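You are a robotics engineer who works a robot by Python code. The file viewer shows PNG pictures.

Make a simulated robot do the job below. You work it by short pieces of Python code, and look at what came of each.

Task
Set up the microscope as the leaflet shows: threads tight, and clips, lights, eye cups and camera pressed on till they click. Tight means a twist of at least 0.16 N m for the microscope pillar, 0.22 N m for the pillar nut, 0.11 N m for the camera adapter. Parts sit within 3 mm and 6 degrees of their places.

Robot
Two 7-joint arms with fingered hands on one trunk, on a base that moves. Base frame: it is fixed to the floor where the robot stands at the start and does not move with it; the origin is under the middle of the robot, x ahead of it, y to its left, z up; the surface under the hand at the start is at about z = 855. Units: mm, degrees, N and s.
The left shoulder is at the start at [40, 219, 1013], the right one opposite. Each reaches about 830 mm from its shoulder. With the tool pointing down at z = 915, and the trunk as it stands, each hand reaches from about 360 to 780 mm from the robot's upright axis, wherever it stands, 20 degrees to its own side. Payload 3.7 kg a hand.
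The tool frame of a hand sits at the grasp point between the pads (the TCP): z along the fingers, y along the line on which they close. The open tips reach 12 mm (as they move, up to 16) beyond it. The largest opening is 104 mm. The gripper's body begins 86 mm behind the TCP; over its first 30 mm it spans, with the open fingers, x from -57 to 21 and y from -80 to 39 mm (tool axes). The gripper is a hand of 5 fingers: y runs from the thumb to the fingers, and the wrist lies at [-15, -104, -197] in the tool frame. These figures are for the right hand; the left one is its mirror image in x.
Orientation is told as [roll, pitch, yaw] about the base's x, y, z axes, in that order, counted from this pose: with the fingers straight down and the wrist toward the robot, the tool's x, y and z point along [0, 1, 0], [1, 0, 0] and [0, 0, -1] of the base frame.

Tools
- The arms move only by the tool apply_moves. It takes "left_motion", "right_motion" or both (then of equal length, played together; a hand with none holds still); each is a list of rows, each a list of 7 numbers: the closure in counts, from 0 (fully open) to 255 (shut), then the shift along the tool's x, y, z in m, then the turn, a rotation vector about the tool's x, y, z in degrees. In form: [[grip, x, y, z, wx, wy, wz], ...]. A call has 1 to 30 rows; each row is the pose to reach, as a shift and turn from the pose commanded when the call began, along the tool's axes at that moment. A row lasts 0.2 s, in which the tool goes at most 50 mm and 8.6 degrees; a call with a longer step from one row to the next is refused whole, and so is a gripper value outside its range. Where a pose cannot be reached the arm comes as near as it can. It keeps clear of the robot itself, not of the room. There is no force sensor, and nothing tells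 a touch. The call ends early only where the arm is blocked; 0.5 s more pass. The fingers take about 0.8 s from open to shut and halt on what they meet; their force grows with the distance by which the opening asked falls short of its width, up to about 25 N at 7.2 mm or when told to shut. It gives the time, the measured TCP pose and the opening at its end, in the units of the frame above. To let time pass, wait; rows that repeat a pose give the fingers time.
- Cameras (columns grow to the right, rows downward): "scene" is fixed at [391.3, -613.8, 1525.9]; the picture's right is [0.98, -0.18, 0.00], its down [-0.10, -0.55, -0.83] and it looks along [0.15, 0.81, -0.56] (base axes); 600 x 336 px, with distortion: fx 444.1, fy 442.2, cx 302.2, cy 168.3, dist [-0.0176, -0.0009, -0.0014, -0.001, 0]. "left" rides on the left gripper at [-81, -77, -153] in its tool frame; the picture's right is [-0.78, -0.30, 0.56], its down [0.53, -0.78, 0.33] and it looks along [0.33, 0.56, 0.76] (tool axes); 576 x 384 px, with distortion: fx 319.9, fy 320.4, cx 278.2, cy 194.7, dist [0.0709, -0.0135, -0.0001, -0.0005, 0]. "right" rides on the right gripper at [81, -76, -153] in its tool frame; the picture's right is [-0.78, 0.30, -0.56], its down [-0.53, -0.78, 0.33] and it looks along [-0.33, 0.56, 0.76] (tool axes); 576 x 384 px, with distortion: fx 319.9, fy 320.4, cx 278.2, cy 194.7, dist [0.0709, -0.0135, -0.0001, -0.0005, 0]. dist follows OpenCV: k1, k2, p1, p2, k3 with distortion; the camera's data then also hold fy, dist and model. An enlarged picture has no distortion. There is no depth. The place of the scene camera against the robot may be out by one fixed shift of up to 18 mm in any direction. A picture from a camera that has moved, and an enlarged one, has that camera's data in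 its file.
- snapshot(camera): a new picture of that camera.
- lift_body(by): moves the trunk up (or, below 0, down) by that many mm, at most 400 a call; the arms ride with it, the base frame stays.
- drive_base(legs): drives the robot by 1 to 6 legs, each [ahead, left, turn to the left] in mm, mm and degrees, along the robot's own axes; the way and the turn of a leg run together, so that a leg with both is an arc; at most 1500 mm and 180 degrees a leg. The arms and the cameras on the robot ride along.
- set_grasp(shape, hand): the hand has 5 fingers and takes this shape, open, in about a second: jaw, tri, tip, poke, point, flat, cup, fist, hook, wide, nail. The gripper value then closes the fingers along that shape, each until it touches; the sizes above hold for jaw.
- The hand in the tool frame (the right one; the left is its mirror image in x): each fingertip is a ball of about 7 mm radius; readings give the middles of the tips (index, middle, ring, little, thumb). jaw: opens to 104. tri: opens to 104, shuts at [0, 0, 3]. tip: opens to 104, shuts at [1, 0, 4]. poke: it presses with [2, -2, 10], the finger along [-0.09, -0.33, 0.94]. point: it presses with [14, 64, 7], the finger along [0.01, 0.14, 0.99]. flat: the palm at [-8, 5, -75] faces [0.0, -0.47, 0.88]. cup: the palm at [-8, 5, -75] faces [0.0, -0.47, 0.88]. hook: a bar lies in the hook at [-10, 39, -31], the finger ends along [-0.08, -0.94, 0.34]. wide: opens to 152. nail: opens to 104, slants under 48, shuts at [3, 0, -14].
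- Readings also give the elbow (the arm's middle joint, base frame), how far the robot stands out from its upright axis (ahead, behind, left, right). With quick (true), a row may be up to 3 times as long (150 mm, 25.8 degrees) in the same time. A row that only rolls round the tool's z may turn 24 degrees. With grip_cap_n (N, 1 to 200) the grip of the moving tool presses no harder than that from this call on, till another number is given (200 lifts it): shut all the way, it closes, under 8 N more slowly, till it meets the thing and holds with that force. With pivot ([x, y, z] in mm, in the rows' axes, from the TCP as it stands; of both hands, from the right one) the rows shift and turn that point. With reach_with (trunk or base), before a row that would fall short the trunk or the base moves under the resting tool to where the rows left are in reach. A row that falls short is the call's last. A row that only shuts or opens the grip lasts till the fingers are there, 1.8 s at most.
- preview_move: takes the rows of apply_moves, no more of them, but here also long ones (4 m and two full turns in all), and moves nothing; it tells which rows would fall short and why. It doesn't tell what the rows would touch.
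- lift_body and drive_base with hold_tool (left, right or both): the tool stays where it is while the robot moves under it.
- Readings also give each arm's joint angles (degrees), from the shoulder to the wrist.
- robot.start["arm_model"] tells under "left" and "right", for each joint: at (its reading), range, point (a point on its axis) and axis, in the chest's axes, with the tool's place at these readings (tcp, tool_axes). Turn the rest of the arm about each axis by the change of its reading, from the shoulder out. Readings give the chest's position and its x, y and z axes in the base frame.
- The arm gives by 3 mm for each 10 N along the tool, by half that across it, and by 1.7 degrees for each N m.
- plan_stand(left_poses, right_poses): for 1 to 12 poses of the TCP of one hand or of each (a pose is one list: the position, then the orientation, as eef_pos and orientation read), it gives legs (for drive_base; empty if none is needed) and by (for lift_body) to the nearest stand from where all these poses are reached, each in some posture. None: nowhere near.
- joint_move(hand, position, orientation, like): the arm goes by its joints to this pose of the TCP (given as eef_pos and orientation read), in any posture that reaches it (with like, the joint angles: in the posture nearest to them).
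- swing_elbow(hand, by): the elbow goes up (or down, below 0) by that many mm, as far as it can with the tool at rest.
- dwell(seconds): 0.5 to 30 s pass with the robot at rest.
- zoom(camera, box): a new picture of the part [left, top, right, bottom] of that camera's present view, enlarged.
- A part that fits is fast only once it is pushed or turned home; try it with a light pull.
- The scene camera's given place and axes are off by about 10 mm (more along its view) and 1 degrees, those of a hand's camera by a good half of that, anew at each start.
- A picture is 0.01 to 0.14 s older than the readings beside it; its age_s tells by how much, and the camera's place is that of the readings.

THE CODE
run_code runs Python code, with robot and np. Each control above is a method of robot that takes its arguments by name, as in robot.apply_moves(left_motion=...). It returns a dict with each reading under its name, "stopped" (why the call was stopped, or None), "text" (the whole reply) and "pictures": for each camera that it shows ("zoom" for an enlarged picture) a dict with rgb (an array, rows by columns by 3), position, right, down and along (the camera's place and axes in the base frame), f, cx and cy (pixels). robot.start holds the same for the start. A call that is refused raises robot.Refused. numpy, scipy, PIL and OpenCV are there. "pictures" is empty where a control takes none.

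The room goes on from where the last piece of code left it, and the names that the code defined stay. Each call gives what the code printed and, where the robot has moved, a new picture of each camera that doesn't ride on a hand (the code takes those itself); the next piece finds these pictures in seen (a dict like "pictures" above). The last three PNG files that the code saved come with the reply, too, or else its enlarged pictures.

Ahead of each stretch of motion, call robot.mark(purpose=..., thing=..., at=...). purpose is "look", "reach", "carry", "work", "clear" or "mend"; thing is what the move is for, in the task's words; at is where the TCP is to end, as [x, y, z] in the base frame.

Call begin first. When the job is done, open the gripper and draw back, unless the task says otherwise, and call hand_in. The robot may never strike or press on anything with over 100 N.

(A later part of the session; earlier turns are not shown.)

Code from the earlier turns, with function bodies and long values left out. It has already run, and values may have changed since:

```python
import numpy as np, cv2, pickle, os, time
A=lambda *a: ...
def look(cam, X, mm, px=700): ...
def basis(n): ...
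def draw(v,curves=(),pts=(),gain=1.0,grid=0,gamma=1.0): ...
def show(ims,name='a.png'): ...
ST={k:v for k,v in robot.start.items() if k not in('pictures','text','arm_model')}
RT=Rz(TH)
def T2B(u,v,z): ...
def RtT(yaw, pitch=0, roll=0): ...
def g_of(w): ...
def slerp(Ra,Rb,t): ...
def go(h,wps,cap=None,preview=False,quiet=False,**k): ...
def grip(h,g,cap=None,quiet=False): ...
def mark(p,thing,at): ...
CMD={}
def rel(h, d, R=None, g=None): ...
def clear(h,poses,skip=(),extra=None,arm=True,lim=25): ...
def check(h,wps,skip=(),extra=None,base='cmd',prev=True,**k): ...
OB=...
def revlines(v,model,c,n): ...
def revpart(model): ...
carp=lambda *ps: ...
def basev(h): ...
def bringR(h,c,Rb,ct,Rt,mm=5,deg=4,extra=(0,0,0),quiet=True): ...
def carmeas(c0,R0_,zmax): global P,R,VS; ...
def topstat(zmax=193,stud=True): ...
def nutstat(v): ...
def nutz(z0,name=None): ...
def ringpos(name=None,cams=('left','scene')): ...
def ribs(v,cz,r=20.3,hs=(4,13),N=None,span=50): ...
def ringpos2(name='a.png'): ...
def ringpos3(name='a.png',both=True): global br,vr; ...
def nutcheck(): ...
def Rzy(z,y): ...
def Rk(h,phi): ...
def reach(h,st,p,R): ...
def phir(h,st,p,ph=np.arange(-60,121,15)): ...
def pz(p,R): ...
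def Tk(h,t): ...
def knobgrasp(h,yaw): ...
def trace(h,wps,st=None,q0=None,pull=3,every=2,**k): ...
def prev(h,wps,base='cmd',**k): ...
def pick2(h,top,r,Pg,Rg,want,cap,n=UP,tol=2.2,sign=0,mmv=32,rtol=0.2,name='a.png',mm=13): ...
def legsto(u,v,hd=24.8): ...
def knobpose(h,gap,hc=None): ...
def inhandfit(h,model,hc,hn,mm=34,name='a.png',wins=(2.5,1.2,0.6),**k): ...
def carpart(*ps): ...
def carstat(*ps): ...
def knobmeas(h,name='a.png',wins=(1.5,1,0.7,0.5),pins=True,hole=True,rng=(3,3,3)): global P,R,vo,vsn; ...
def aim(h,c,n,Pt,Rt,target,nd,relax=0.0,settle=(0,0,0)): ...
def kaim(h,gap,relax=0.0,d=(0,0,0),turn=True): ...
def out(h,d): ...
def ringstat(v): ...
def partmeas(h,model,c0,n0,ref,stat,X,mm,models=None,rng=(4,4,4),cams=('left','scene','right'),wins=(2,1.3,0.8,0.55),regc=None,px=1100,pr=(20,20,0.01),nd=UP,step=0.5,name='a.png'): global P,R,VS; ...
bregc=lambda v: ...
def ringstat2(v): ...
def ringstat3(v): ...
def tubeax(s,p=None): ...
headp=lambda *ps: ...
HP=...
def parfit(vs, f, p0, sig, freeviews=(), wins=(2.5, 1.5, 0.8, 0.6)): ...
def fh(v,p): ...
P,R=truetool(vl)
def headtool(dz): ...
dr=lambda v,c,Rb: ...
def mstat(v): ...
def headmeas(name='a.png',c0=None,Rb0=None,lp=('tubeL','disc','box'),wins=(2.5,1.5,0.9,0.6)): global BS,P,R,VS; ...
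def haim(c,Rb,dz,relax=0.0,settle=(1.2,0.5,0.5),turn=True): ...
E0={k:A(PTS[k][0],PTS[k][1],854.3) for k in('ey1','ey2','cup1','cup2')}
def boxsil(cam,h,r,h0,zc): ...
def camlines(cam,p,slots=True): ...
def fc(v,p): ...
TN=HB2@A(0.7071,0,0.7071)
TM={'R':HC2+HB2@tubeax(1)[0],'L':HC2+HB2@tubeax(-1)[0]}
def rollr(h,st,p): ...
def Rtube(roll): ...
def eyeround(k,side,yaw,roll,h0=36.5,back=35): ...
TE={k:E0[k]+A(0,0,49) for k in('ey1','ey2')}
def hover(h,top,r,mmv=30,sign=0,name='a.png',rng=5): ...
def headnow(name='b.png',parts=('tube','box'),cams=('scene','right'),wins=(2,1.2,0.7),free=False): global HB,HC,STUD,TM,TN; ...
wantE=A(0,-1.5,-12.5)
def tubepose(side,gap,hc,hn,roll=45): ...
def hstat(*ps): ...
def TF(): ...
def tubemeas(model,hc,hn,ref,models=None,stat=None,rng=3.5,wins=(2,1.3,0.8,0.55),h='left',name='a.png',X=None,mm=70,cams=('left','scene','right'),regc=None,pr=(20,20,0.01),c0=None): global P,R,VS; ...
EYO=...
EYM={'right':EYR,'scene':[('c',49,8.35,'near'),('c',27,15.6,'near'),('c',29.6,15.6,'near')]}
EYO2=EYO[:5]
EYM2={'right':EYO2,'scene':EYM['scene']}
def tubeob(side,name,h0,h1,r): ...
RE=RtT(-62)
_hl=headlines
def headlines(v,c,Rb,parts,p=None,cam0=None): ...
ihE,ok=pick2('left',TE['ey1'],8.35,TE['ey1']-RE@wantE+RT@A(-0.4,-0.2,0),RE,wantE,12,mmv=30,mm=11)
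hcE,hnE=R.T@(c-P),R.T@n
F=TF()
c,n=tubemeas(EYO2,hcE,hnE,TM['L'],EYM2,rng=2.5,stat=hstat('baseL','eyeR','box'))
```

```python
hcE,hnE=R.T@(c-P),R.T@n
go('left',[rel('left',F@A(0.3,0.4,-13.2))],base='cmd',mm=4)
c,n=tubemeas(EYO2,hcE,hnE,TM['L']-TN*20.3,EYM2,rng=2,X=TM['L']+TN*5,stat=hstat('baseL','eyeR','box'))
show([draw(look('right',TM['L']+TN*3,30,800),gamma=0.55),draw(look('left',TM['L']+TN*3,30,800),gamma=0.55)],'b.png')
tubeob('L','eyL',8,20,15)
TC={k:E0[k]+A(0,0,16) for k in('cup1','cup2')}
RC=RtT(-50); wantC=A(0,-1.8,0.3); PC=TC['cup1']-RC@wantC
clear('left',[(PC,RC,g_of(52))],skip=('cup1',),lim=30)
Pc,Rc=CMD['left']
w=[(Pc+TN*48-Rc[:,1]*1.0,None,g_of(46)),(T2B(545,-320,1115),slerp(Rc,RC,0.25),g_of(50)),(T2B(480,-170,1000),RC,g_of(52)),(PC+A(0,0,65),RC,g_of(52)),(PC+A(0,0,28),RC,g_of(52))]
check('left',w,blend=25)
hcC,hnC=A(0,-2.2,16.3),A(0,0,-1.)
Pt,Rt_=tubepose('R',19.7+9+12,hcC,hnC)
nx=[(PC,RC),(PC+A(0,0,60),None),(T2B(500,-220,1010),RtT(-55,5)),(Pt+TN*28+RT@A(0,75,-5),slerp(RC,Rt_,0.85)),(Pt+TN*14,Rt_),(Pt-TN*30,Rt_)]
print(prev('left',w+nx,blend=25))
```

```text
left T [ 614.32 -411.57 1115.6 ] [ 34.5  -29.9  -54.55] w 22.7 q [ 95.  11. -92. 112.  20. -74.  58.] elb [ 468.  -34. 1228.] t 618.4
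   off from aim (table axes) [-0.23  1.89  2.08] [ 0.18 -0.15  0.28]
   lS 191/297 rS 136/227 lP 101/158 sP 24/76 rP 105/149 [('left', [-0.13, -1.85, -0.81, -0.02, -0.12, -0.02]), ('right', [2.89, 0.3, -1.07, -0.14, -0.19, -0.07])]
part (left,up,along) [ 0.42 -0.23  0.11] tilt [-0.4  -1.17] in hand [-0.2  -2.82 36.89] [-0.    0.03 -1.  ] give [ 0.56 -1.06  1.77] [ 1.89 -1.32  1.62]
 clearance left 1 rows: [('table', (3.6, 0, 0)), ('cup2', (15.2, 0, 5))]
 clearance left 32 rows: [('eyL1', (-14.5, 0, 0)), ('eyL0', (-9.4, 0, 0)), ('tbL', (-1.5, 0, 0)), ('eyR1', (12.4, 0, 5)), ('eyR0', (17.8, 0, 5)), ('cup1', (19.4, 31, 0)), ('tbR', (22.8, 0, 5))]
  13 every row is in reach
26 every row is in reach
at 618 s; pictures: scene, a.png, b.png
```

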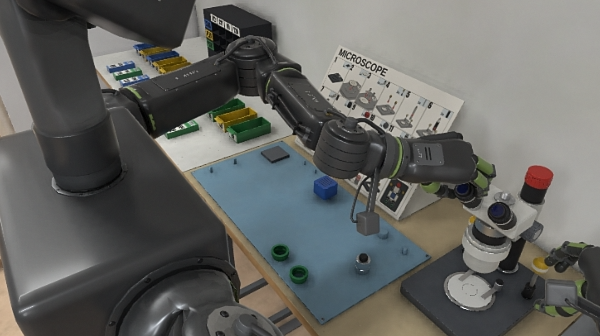

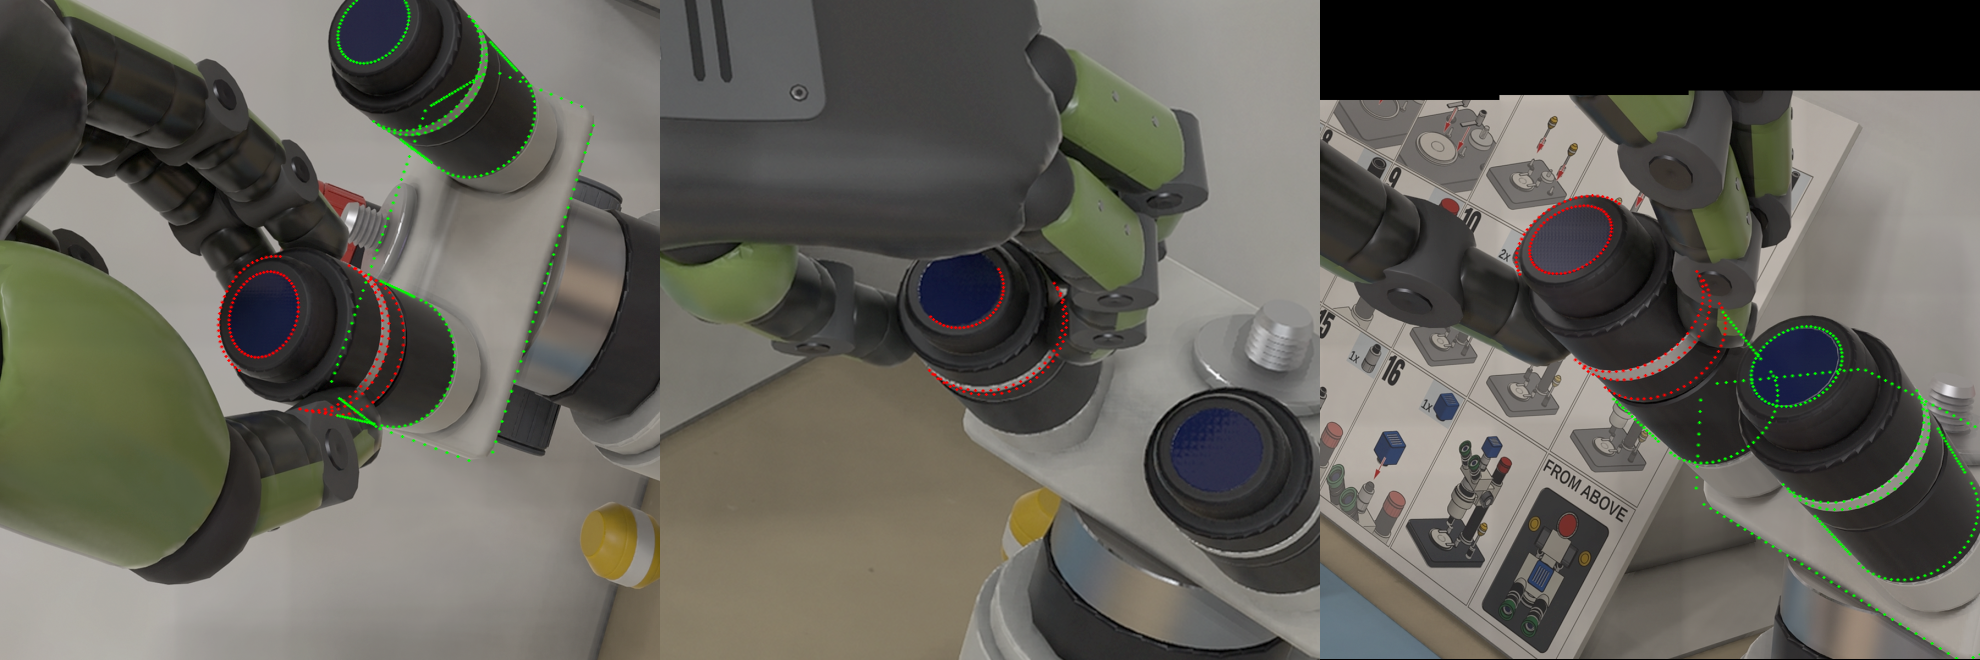

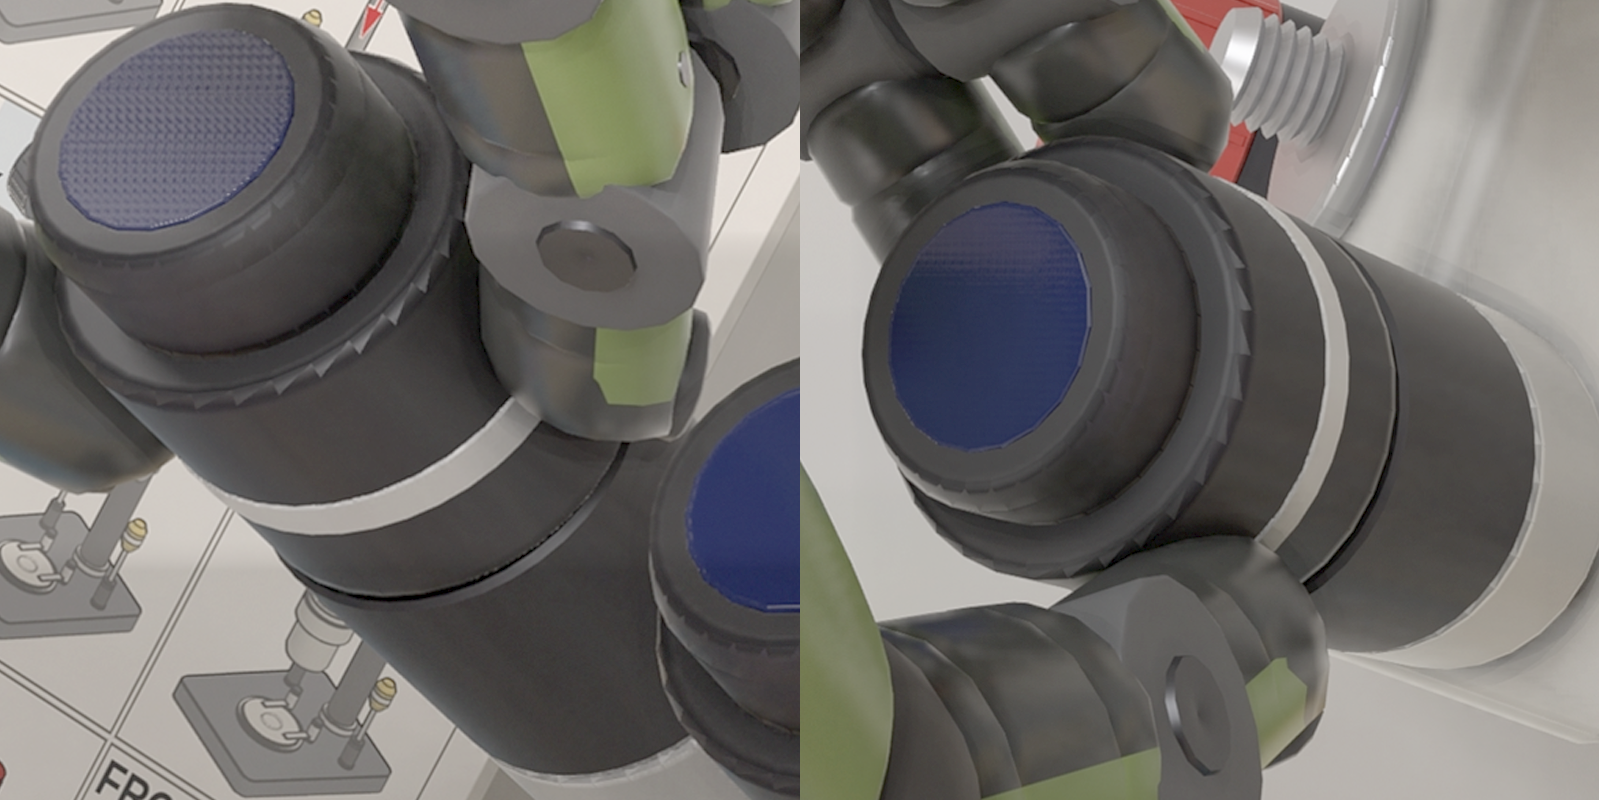

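```python
mark('clear','eyepiece',w[0][0]); grip('left',g_of(44),quiet=True)
mark('reach','eye cup',PC); go('left',w,base='cmd',blend=25,mm=38)
X=hover('left',TC['cup1'],13.4); headnow(parts={'scene':('eyeL','eyeR','box','disc'),'right':('eyeL','eyeR','box')},wins=(2.5,1.5,0.7))
```

```text
left T [ 445.43 -148.76  900.6 ] [  0.2   -0.2  -50.05] w 51.1 q [ 75.  67. -98. 138.  50. -46.  32.] elb [ 285.  212. 1158.] t 623.9
   off from aim (table axes) [2.24 1.99 2.  ] [-0.02 -0.28 -0.05]
seen [0.75 0.57 0.1 ] (np.float64(13.491249089959123), 0.9333333333333333) [30.08 30.28]
   rS 137/223 sP 243/534 rP 265/431 [('right', [-0.27, -0.96, 0.61, -0.09, -0.22, 0.17])]
head: spigot [-0.1  -0.19  0.38] turn [-0.11  0.47  0.25]
at 624 s; pictures: scene, a.png, b.png
```

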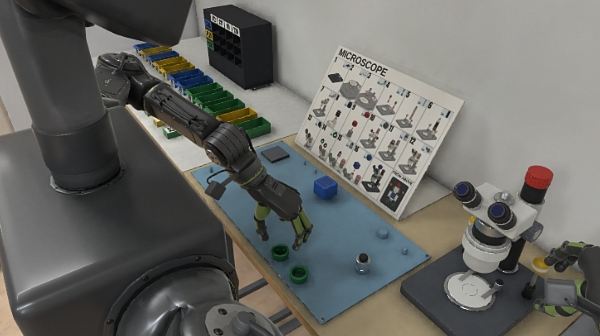

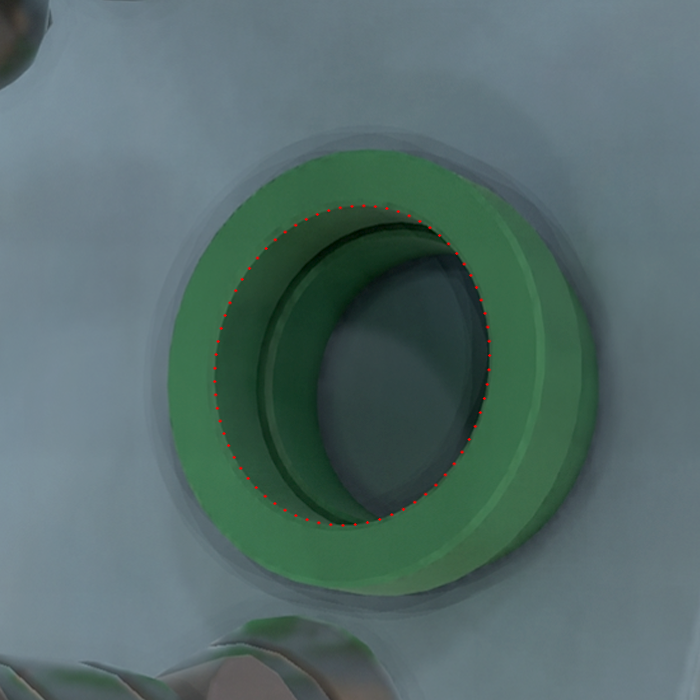

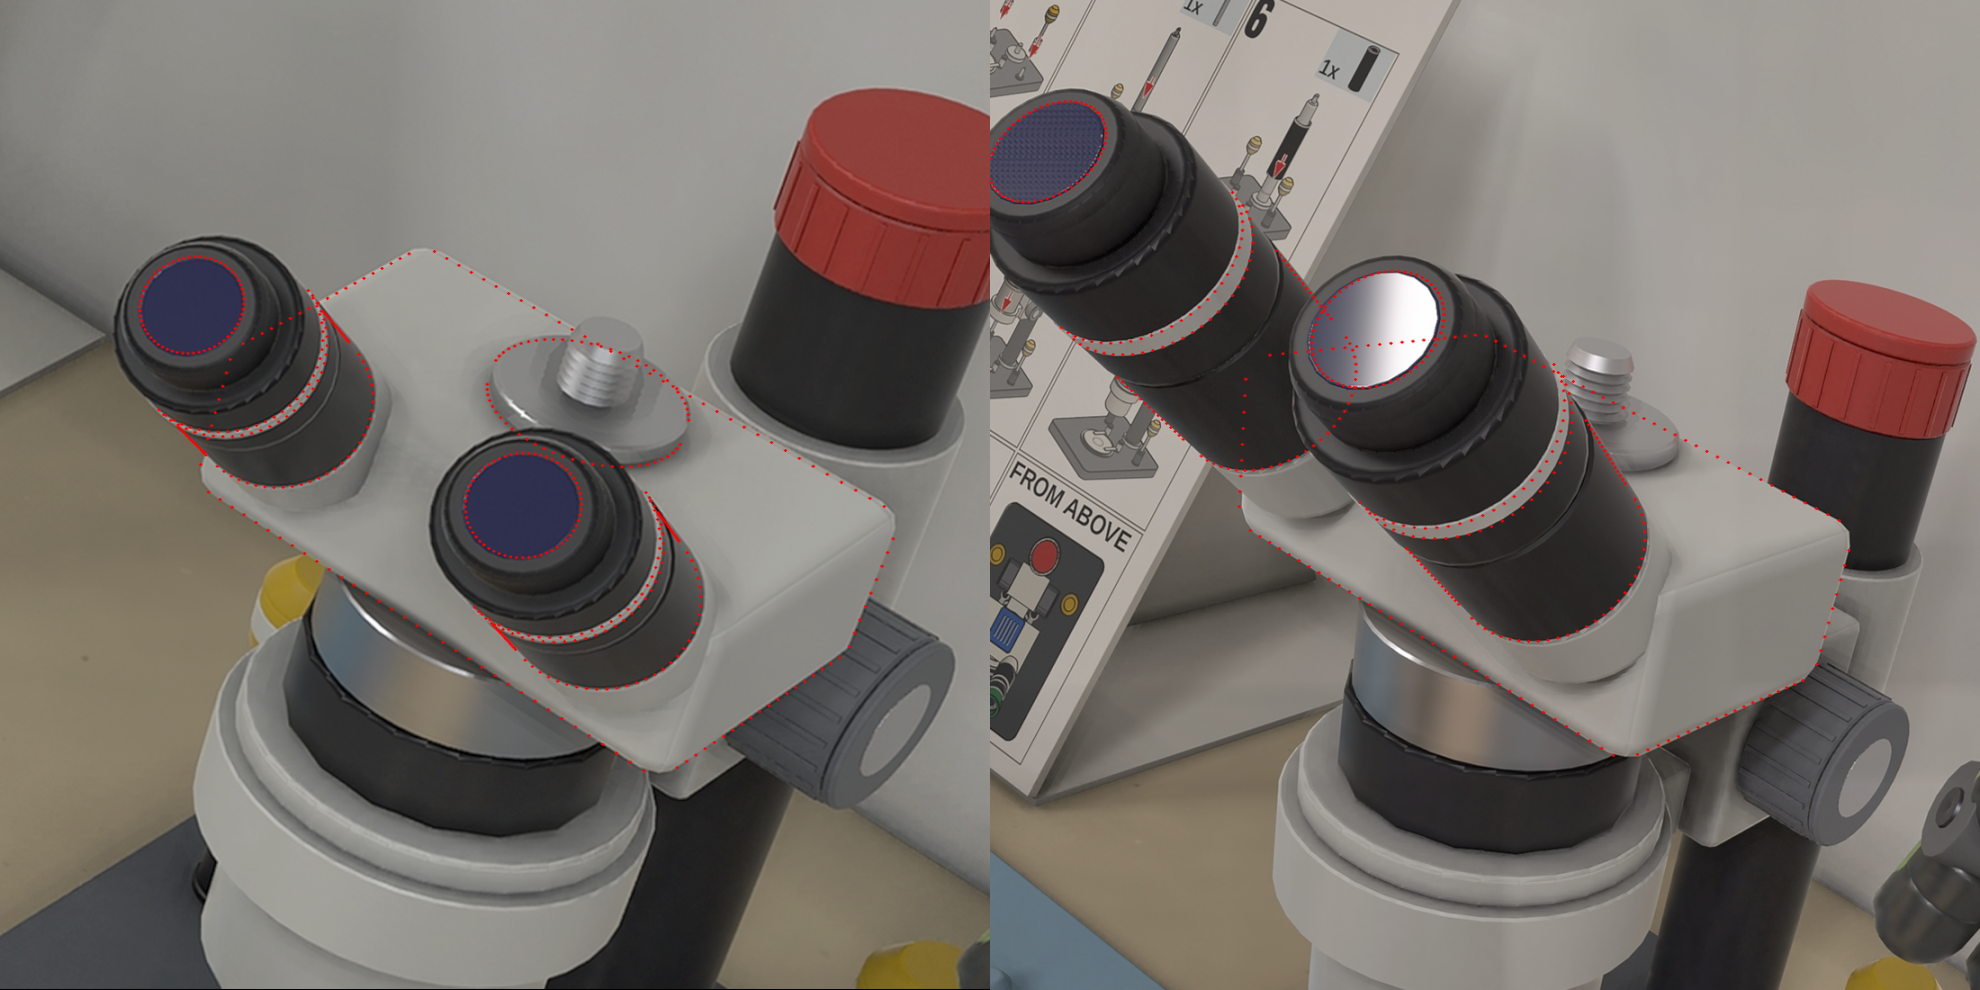

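```python
ihC,ok=pick2('left',TC['cup1'],13.45,PC+RT@A(-0.4,-0.4,-0.2),RC,wantC,14,mmv=32,mm=11,tol=2.0)
```

```text
at [-1.06 -3.34 -0.04] want [ 0.  -1.8  0.3] [-0.78  0.71] (np.float64(13.42895171994497), 0.9444444444444444) give [1.69 1.29 0.6 ]
left T [ 444.56 -149.91  871.5 ] [ -0.1    0.   -50.05] w 29.8 q [  70.   66. -100.  135.   43.  -44.   34.] elb [ 289.  205. 1143.] t 626.2
   tips [[-9.3, 22.5, 3.6], [9.6, 18.7, 4.7], [25.1, -6.5, -55.2], [36.2, -7.9, -62.1], [-1.4, -27.2, 3.1]]
at 626 s; pictures: scene, a.png
```

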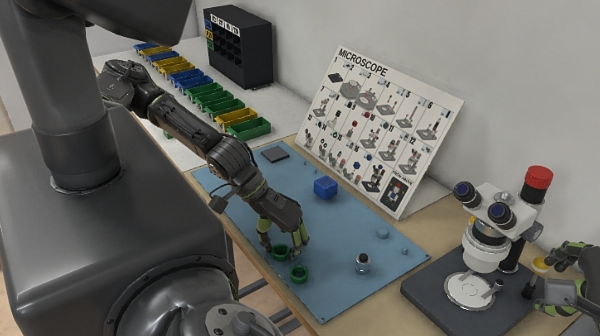

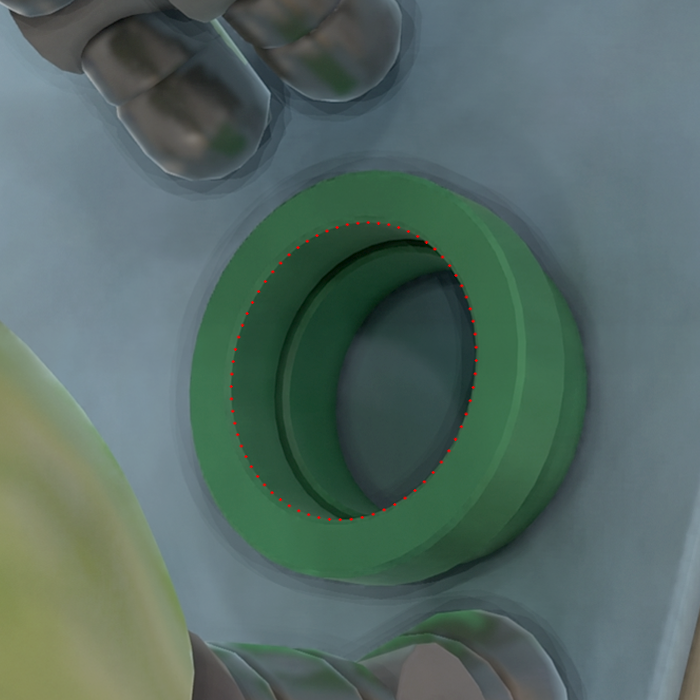

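```python
CUPO=[('c',16,13.45,'all'),('c',15.7,18.3,'far'),('c',9,18.3,'near')]
hcC,hnC=inhandfit('left',CUPO,A(-3,-3,16),A(0,0,-1.),mm=32,pn=3)
```

```text
left [-2.24 -3.46 14.25] [ 0.    0.01 -1.  ] [[106, 116]]
at 626 s; pictures: a.png
```

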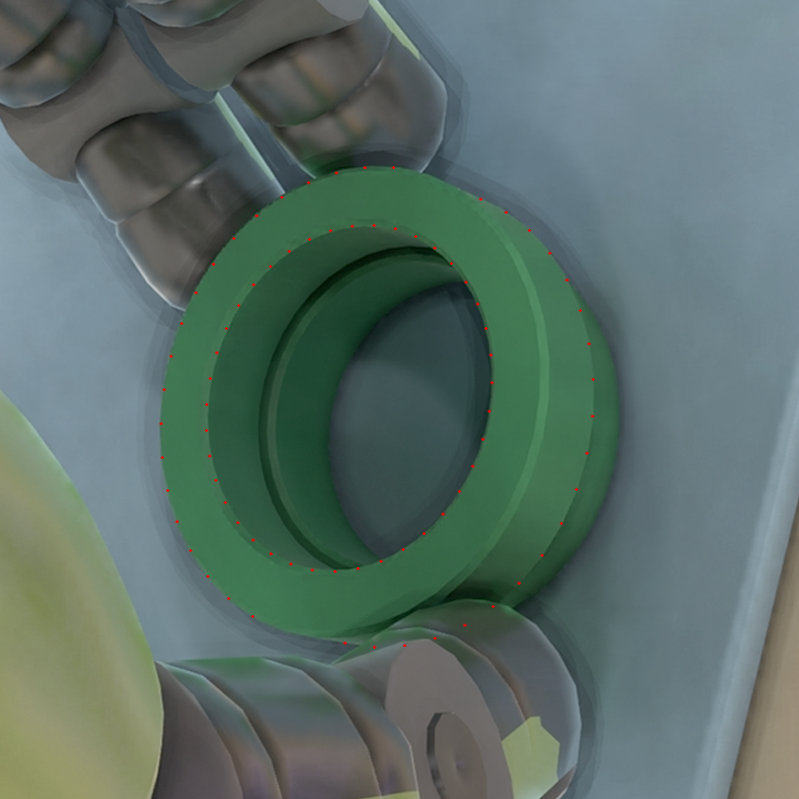

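```python
OB.pop('cup1'); hcC=A(-1.7,-3.1,15.3); hnC=A(0,0,-1.)
Pt,Rt_=tubepose('R',28.9+11,hcC,hnC); Pt=Pt+RT@A(-0.7,-0.7,0)
w=[(CMD['left'][0]+A(0,0,60),None),(T2B(500,-220,1010),RtT(-55,5)),(Pt+TN*28+RT@A(-8,70,-5),slerp(RC,Rt_,0.85)),(Pt+TN*14,Rt_),(Pt,Rt_)]
check('left',w,extra=[(0,-2,4,19)],blend=25)
mark('carry','eye cup',Pt-TN*20)
go('left',w,base='cmd',blend=25,mm=38)
CUPR=[('c',16,13.45,'all'),('c',15.7,18.3,'far'),('c',9,18.3,'near'),('c',0.3,15.8,'near')]
CUM={'scene':[('c',16,13.45,'near'),('c',9,18.3,'near')]}
ESH=19.8
c,n=tubemeas(CUPR,hcC,hnC,TM['R']+TN*ESH,CUM,stat=hstat('baseR','bandR','eyeL','box'),X=TM['R']+TN*18,regc=[(TM[k]-TN*HP['tl'],15.25,TN,{'arc':(0.1,1)}) for k in'LR']+[(TM[k]+TN*6.9,15.6,TN,{'arc':(0.1,1)}) for k in'LR'])
```

```text
clearance left 35 rows: [('eyR1', (-4.7, 34, 'held')), ('table', (1.6, 0, 'held')), ('eyR0', (7.0, 34, 'held')), ('tbR', (16.8, 34, 'held')), ('eyL1', (20.4, 29, 'held')), ('cup2', (20.7, 0, 5))]
  14 every row is in reach
left T [ 586.42 -472.05 1141.3 ] [ 34.6  -29.7  -54.35] w 28.4 q [101.  -1. -92. 106.  25. -79.  61.] elb [ 466.  -99. 1261.] t 630.3
   off from aim (table axes) [-1.3   2.71 -2.52] [-0.08  0.17  0.06]
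   lS 227/321 rS 229/310 lP 104/140 sP 46/55 rP 100/138 [('left', [0.88, -1.36, 0.5, -0.1, -0.09, 0.04]), ('right', [-0.44, -1.91, 1.86, -0.06, -0.03, 0.14])]
part (left,up,along) [-0.23  1.49 20.2 ] tilt [-1.13  0.38] in hand [-1.13 -1.97 15.76] [-0.02  0.01 -1.  ] give [0.83 2.16 0.07] [ 2.72  2.68 -0.89]
at 630 s; pictures: scene, a.png
```

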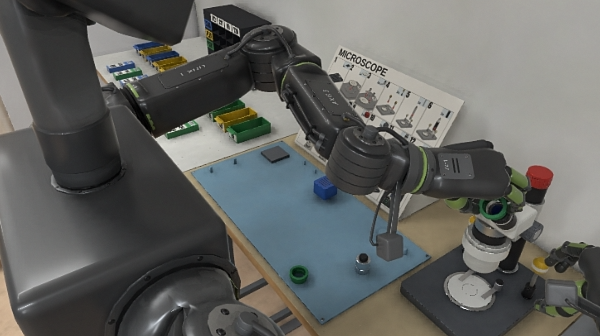

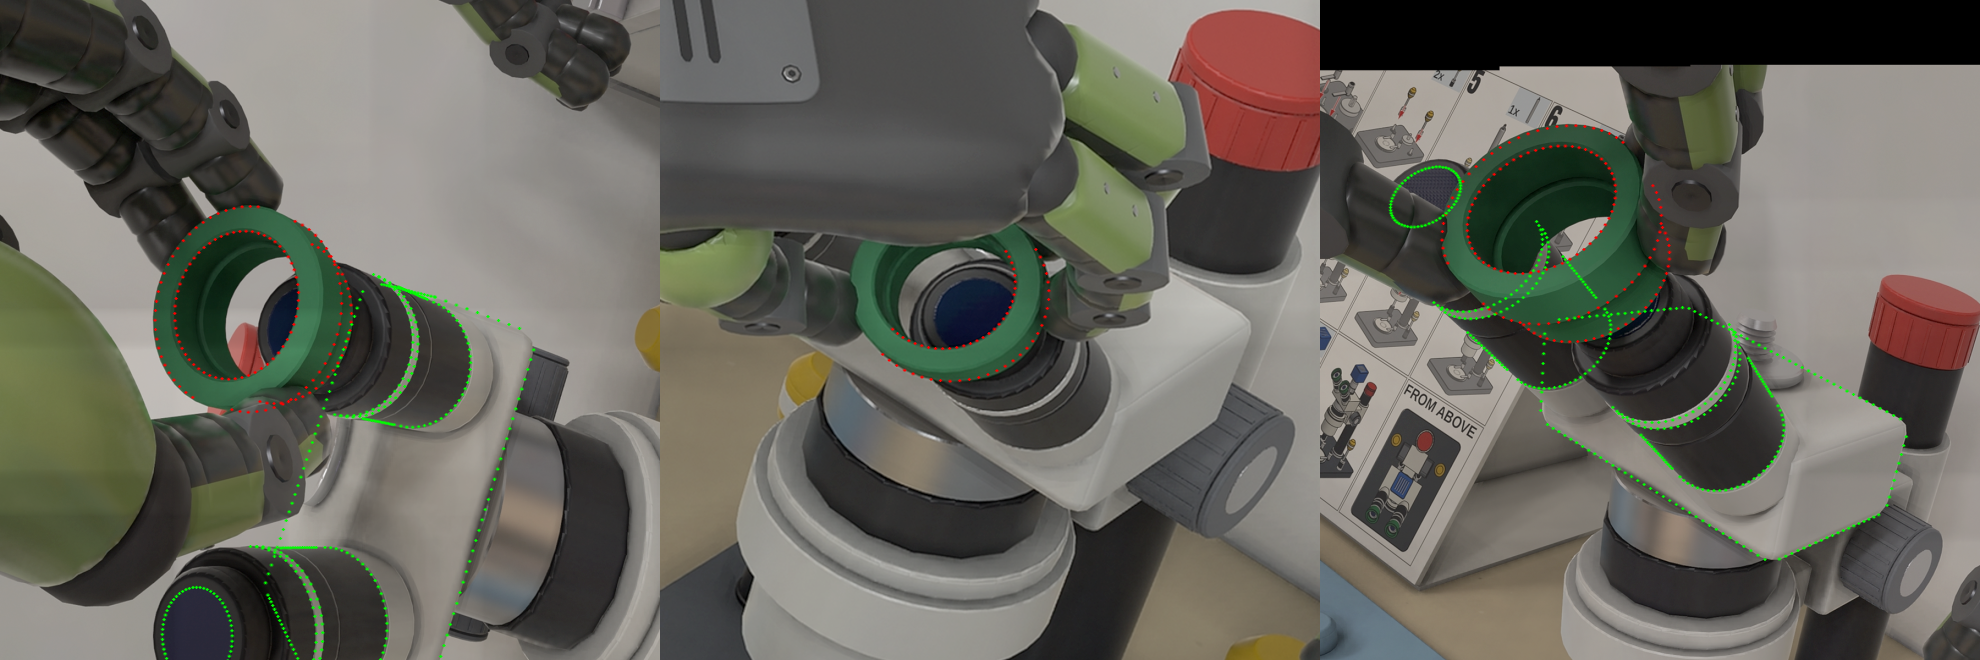

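```python
def taim(c,n,target,k=0.6,exp=(0.3,-0.6,0),turn=True):
    w=aim('left',c,n,P,R,target,TN if turn else n); F=TF(); return (w[0]+k*((P-CMD['left'][0])-F@A(exp)),w[1])
hcC,hnC=R.T@(c-P),R.T@n
go('left',[taim(c,n,TM['R']+TN*(ESH+12))],base='cmd',mm=4,deg=3)
CREG=[(TM[k]-TN*HP['tl'],15.25,TN,{'arc':(0.1,1)}) for k in'LR']+[(TM[k]+TN*6.9,15.6,TN,{'arc':(0.1,1)}) for k in'LR']
cupm=lambda s,o,**k: tubemeas(CUPR,hcC,hnC,TM[s]+TN*ESH,CUM,stat=hstat('base'+s,'band'+s,'box',*o),X=TM[s]+TN*14,regc=CREG,**k)
c,n=cupm('R',('eyeL',),rng=2)
```

```text
left T [ 594.24 -473.24 1138.4 ] [ 34.2  -30.2  -55.05] w 28.4 q [100.  -0. -92. 105.  24. -76.  61.] elb [ 463.  -94. 1257.] t 631.5
   off from aim (table axes) [0.85 0.65 0.45] [ 0.12 -0.21 -0.04]
   lS 221/319 rS 230/316 lP 104/143 sP 38/54 rP 100/144 [('left', [-0.65, -0.59, 1.25, -0.12, -0.1, 0.08]), ('right', [-0.61, -2.1, 1.9, -0.08, 0.01, 0.12])]
part (left,up,along) [-0.16 -0.74 11.13] tilt [-0.17  0.33] in hand [-1.21 -2.04 15.73] [-0.02  0.01 -1.  ] give [ 0.31 -0.22 -0.86] [ 0.65 -0.92 -0.27]
at 632 s; pictures: scene, a.png
```

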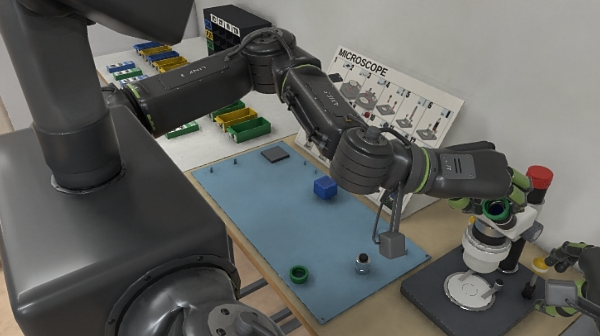

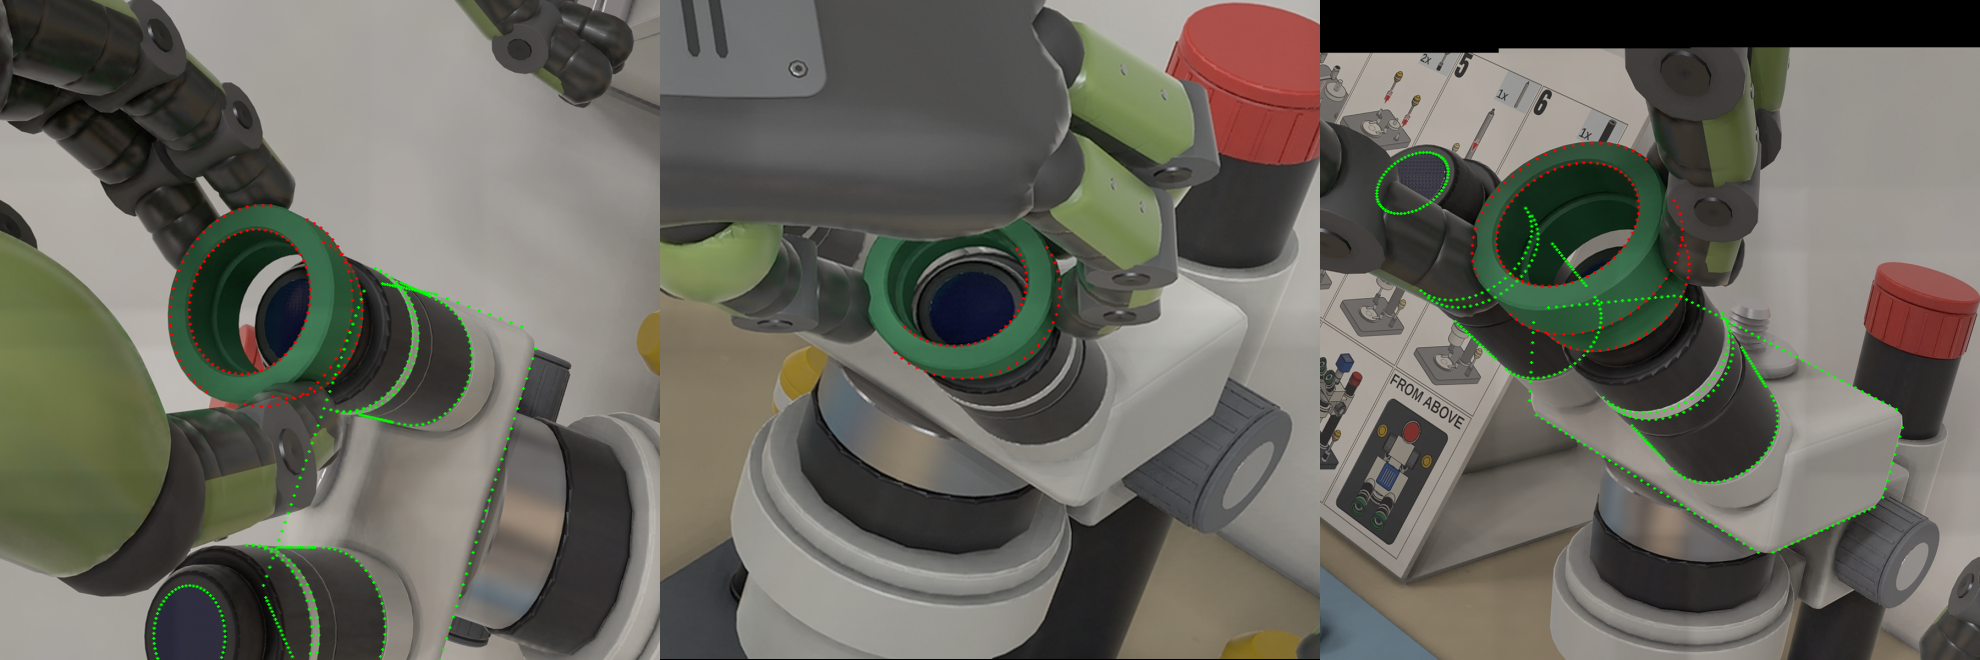

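```python
hcC,hnC=R.T@(c-P),R.T@n
go('left',[taim(c,n,TM['R']+TN*(ESH+10.3),0.4,turn=False),taim(c,n,TM['R']+TN*(ESH+0.5),0.4,turn=False)],base='cmd',mm=3.5,blend=1)
c,n=cupm('R',('eyeL',),rng=2.5)
show([draw(look('right',TM['R']+TN*20,28,800),gamma=0.55),draw(look('left',TM['R']+TN*20,28,800),gamma=0.55)],'b.png')
```

```text
left T [ 601.36 -473.34 1130.3 ] [ 34.2  -30.2  -55.15] w 28.5 q [ 99.   0. -93. 104.  23. -75.  61.] elb [ 466.  -93. 1248.] t 633.0
   off from aim (table axes) [0.9  0.39 0.8 ] [ 0.12 -0.21 -0.14]
   lS 199/296 rS 163/322 lP 100/141 sP 19/47 rP 93/138 [('left', [0.16, -1.04, -0.16, 0.04, 0.07, 0.2]), ('right', [-1.84, -2.0, 1.82, -0.06, 0.09, 0.35])]
part (left,up,along) [-0.16 -0.18  2.34] tilt [-0.65  0.75] in hand [-1.19 -2.06 15.3 ] [-0.03  0.01 -1.  ] give [ 0.13 -0.57  0.9 ] [ 0.38 -1.21 -0.06]
at 633 s; pictures: scene, a.png, b.png
```

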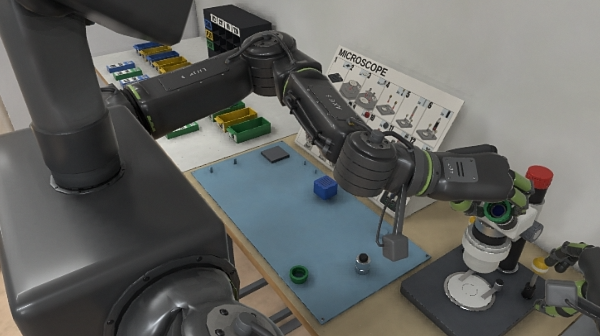

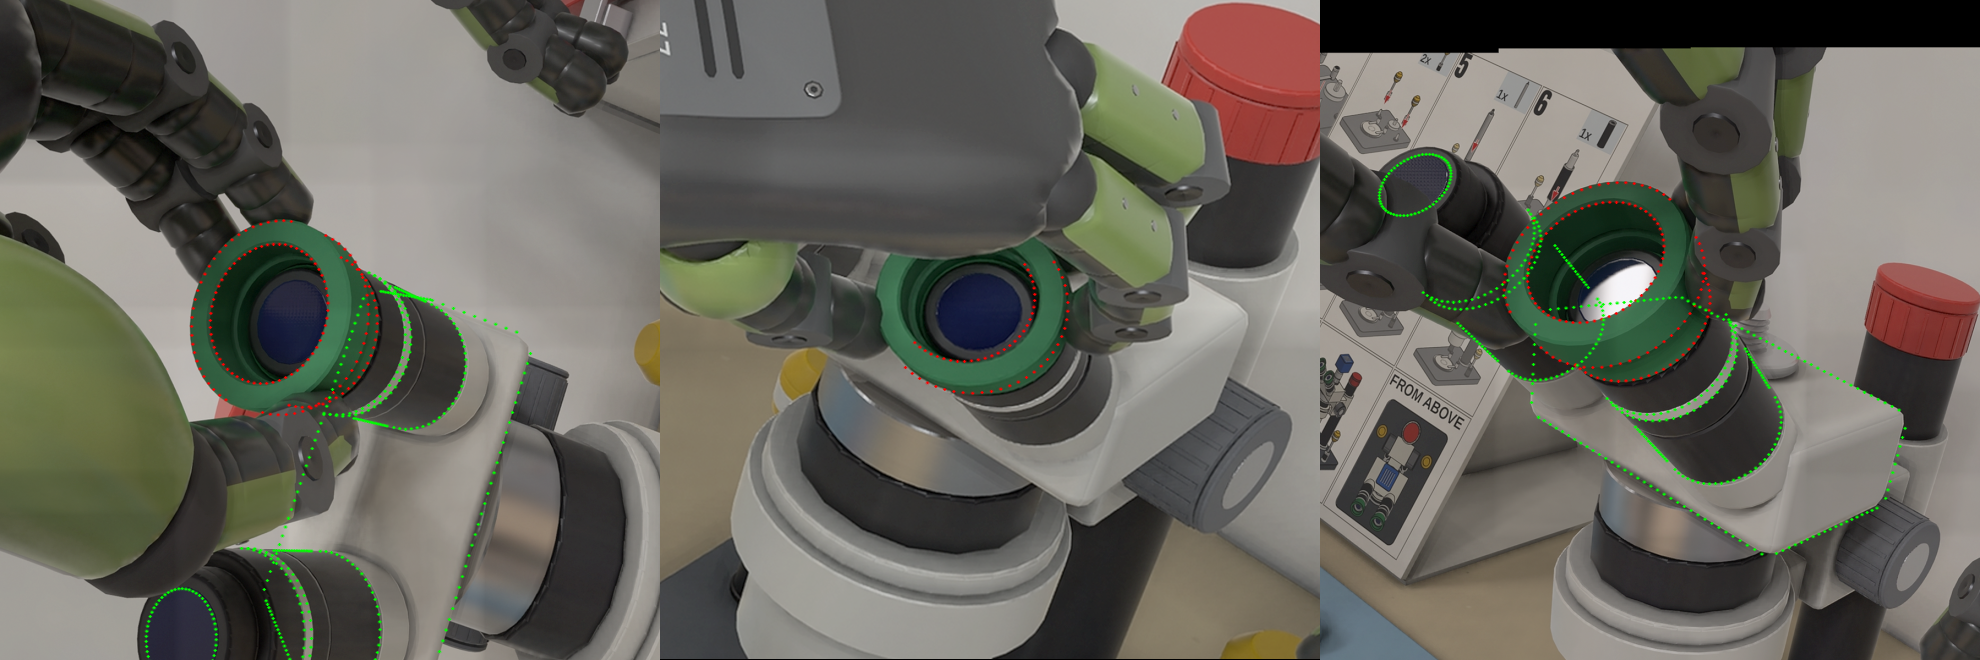

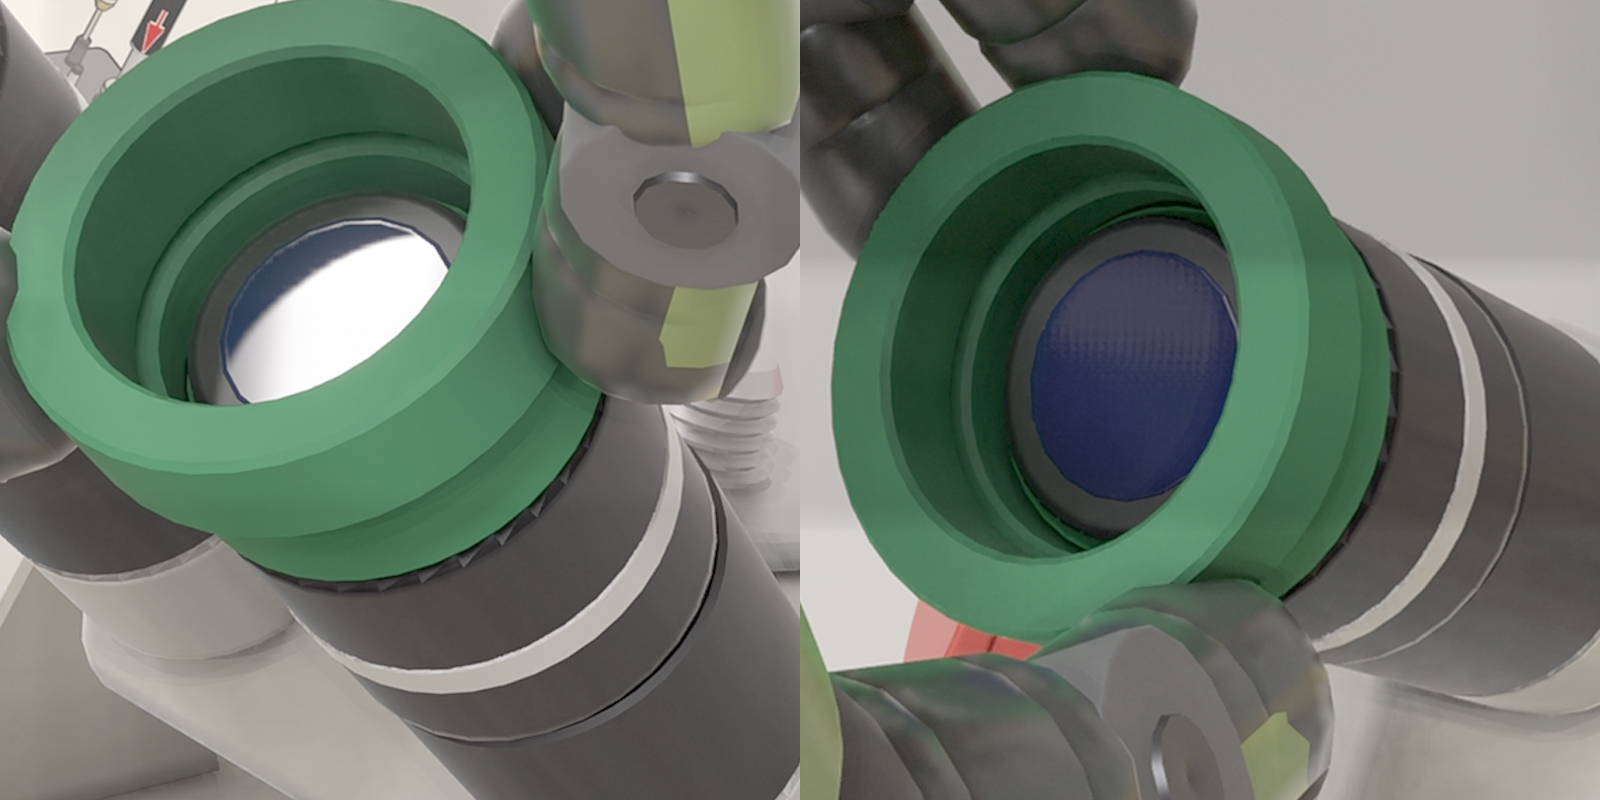

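```python
def edgeh(v,c,n,h0,r,arc=0.8,win=2.0,sign=0):
    a,b=basis(n); w=v.pose()[0]-c; t0=np.arctan2(w@b,w@a); t=t0+np.linspace(-arc,arc,41); d=np.outer(np.cos(t),a)+np.outer(np.sin(t),b)
    g=cv2.GaussianBlur(((v.img/255.)**0.6).astype('f4'),(0,0),1.2); hs=np.arange(h0-win,h0+win,0.03)
    S=lambda e:(lambda u:cv2.remap(g,u[...,0],u[...,1],1))(v.proj(c+(hs+e)[:,None,None]*n+r*d[None]).astype('f4'))
    D=S(0.15)-S(-0.15); m=sign*D.mean(-1) if sign else np.linalg.norm(D,axis=-1)
    return hs[m.argmax(0)]
def cupgap(s,cams=('right','left'),h0=None,name='b.png'):
    out=[]; ims=[]
    for cam in cams:
        v=look(cam,TM[s]+TN*17,26,900); c=TM[s]
        hb=edgeh(v,c,TN,9.5,15.6,sign=-1); h1=edgeh(v,c,TN,(h0 or ESH+1)+0.3,15.8,win=2.6,arc=0.8); 
        gg=v.img.astype('f4'); v2=v.crop(0,0,900,900); v2.img=np.clip((gg[...,1]-gg[...,0])*3+20,0,255).astype('uint8')[...,None].repeat(3,2)
        h1=edgeh(v2,c,TN,(h0 or ESH+1)+0.3,15.8,win=3,sign=1); out.append(round(float(np.median(h1-hb)),2)); ims.append(draw(v,gamma=0.55))
    print('cup foot above white band',dict(zip(cams,out))); show(ims,name); return out
g0=cupgap('R'); F=TF(); P1=P.copy()
mark('work','eye cup',CMD['left'][0]-TN*7)
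go('left',[rel('left',F@A(1.0,0,-6.5))],base='cmd',mm=2.5,cap=25)
headnow(parts={'scene':('baseR','bandR','box'),'right':('baseR','bandR','box')},name='c.png',wins=(3,2,1.2,0.7),free=True)
c,n=cupm('R',('eyeL',),rng=2.5); g1=cupgap('R'); print(ST['left_fingertips'])
```

```text
cup foot above white band {'right': 11.65, 'left': 11.65}
left T [ 601.22 -473.17 1129.  ] [ 34.2  -30.5  -55.35] w 25.0 q [ 99.   0. -93. 104.  22. -74.  61.] elb [ 467.  -92. 1246.] t 634.0
   off from aim (table axes) [-3.79 -0.44  4.14] [-0.13 -0.38 -0.34]
   rS 140/220 sP 114/190 rP 125/217 [('right', [0.83, -1.69, 0.71, -0.07, 0.0, 0.06])]
head: spigot [-0.5  -0.42  0.94] turn [-0.19  0.52  1.39]
   lS 203/302 rS 206/315 lP 104/137 sP 21/53 rP 105/141 [('left', [0.13, -0.69, -0.79, -0.11, -0.03, 0.12]), ('right', [0.41, -1.82, 1.14, -0.06, 0.03, 0.09])]
part (left,up,along) [0.1  0.34 2.04] tilt [-0.09  0.82] in hand [-1.16 -1.98 14.42] [-0.03  0.02 -1.  ] give [-1.85 -0.54  6.52] [-0.37 -0.19  5.61]
cup foot above white band {'right': 10.9, 'left': 10.51}
[[-9.2, 20.0, 4.0], [8.2, 18.6, 3.8], [25.6, -5.5, -64.5], [36.7, -5.0, -69.5], [-0.9, -24.2, 2.5]]
at 634 s; pictures: scene, c.png, a.png, b.png
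```

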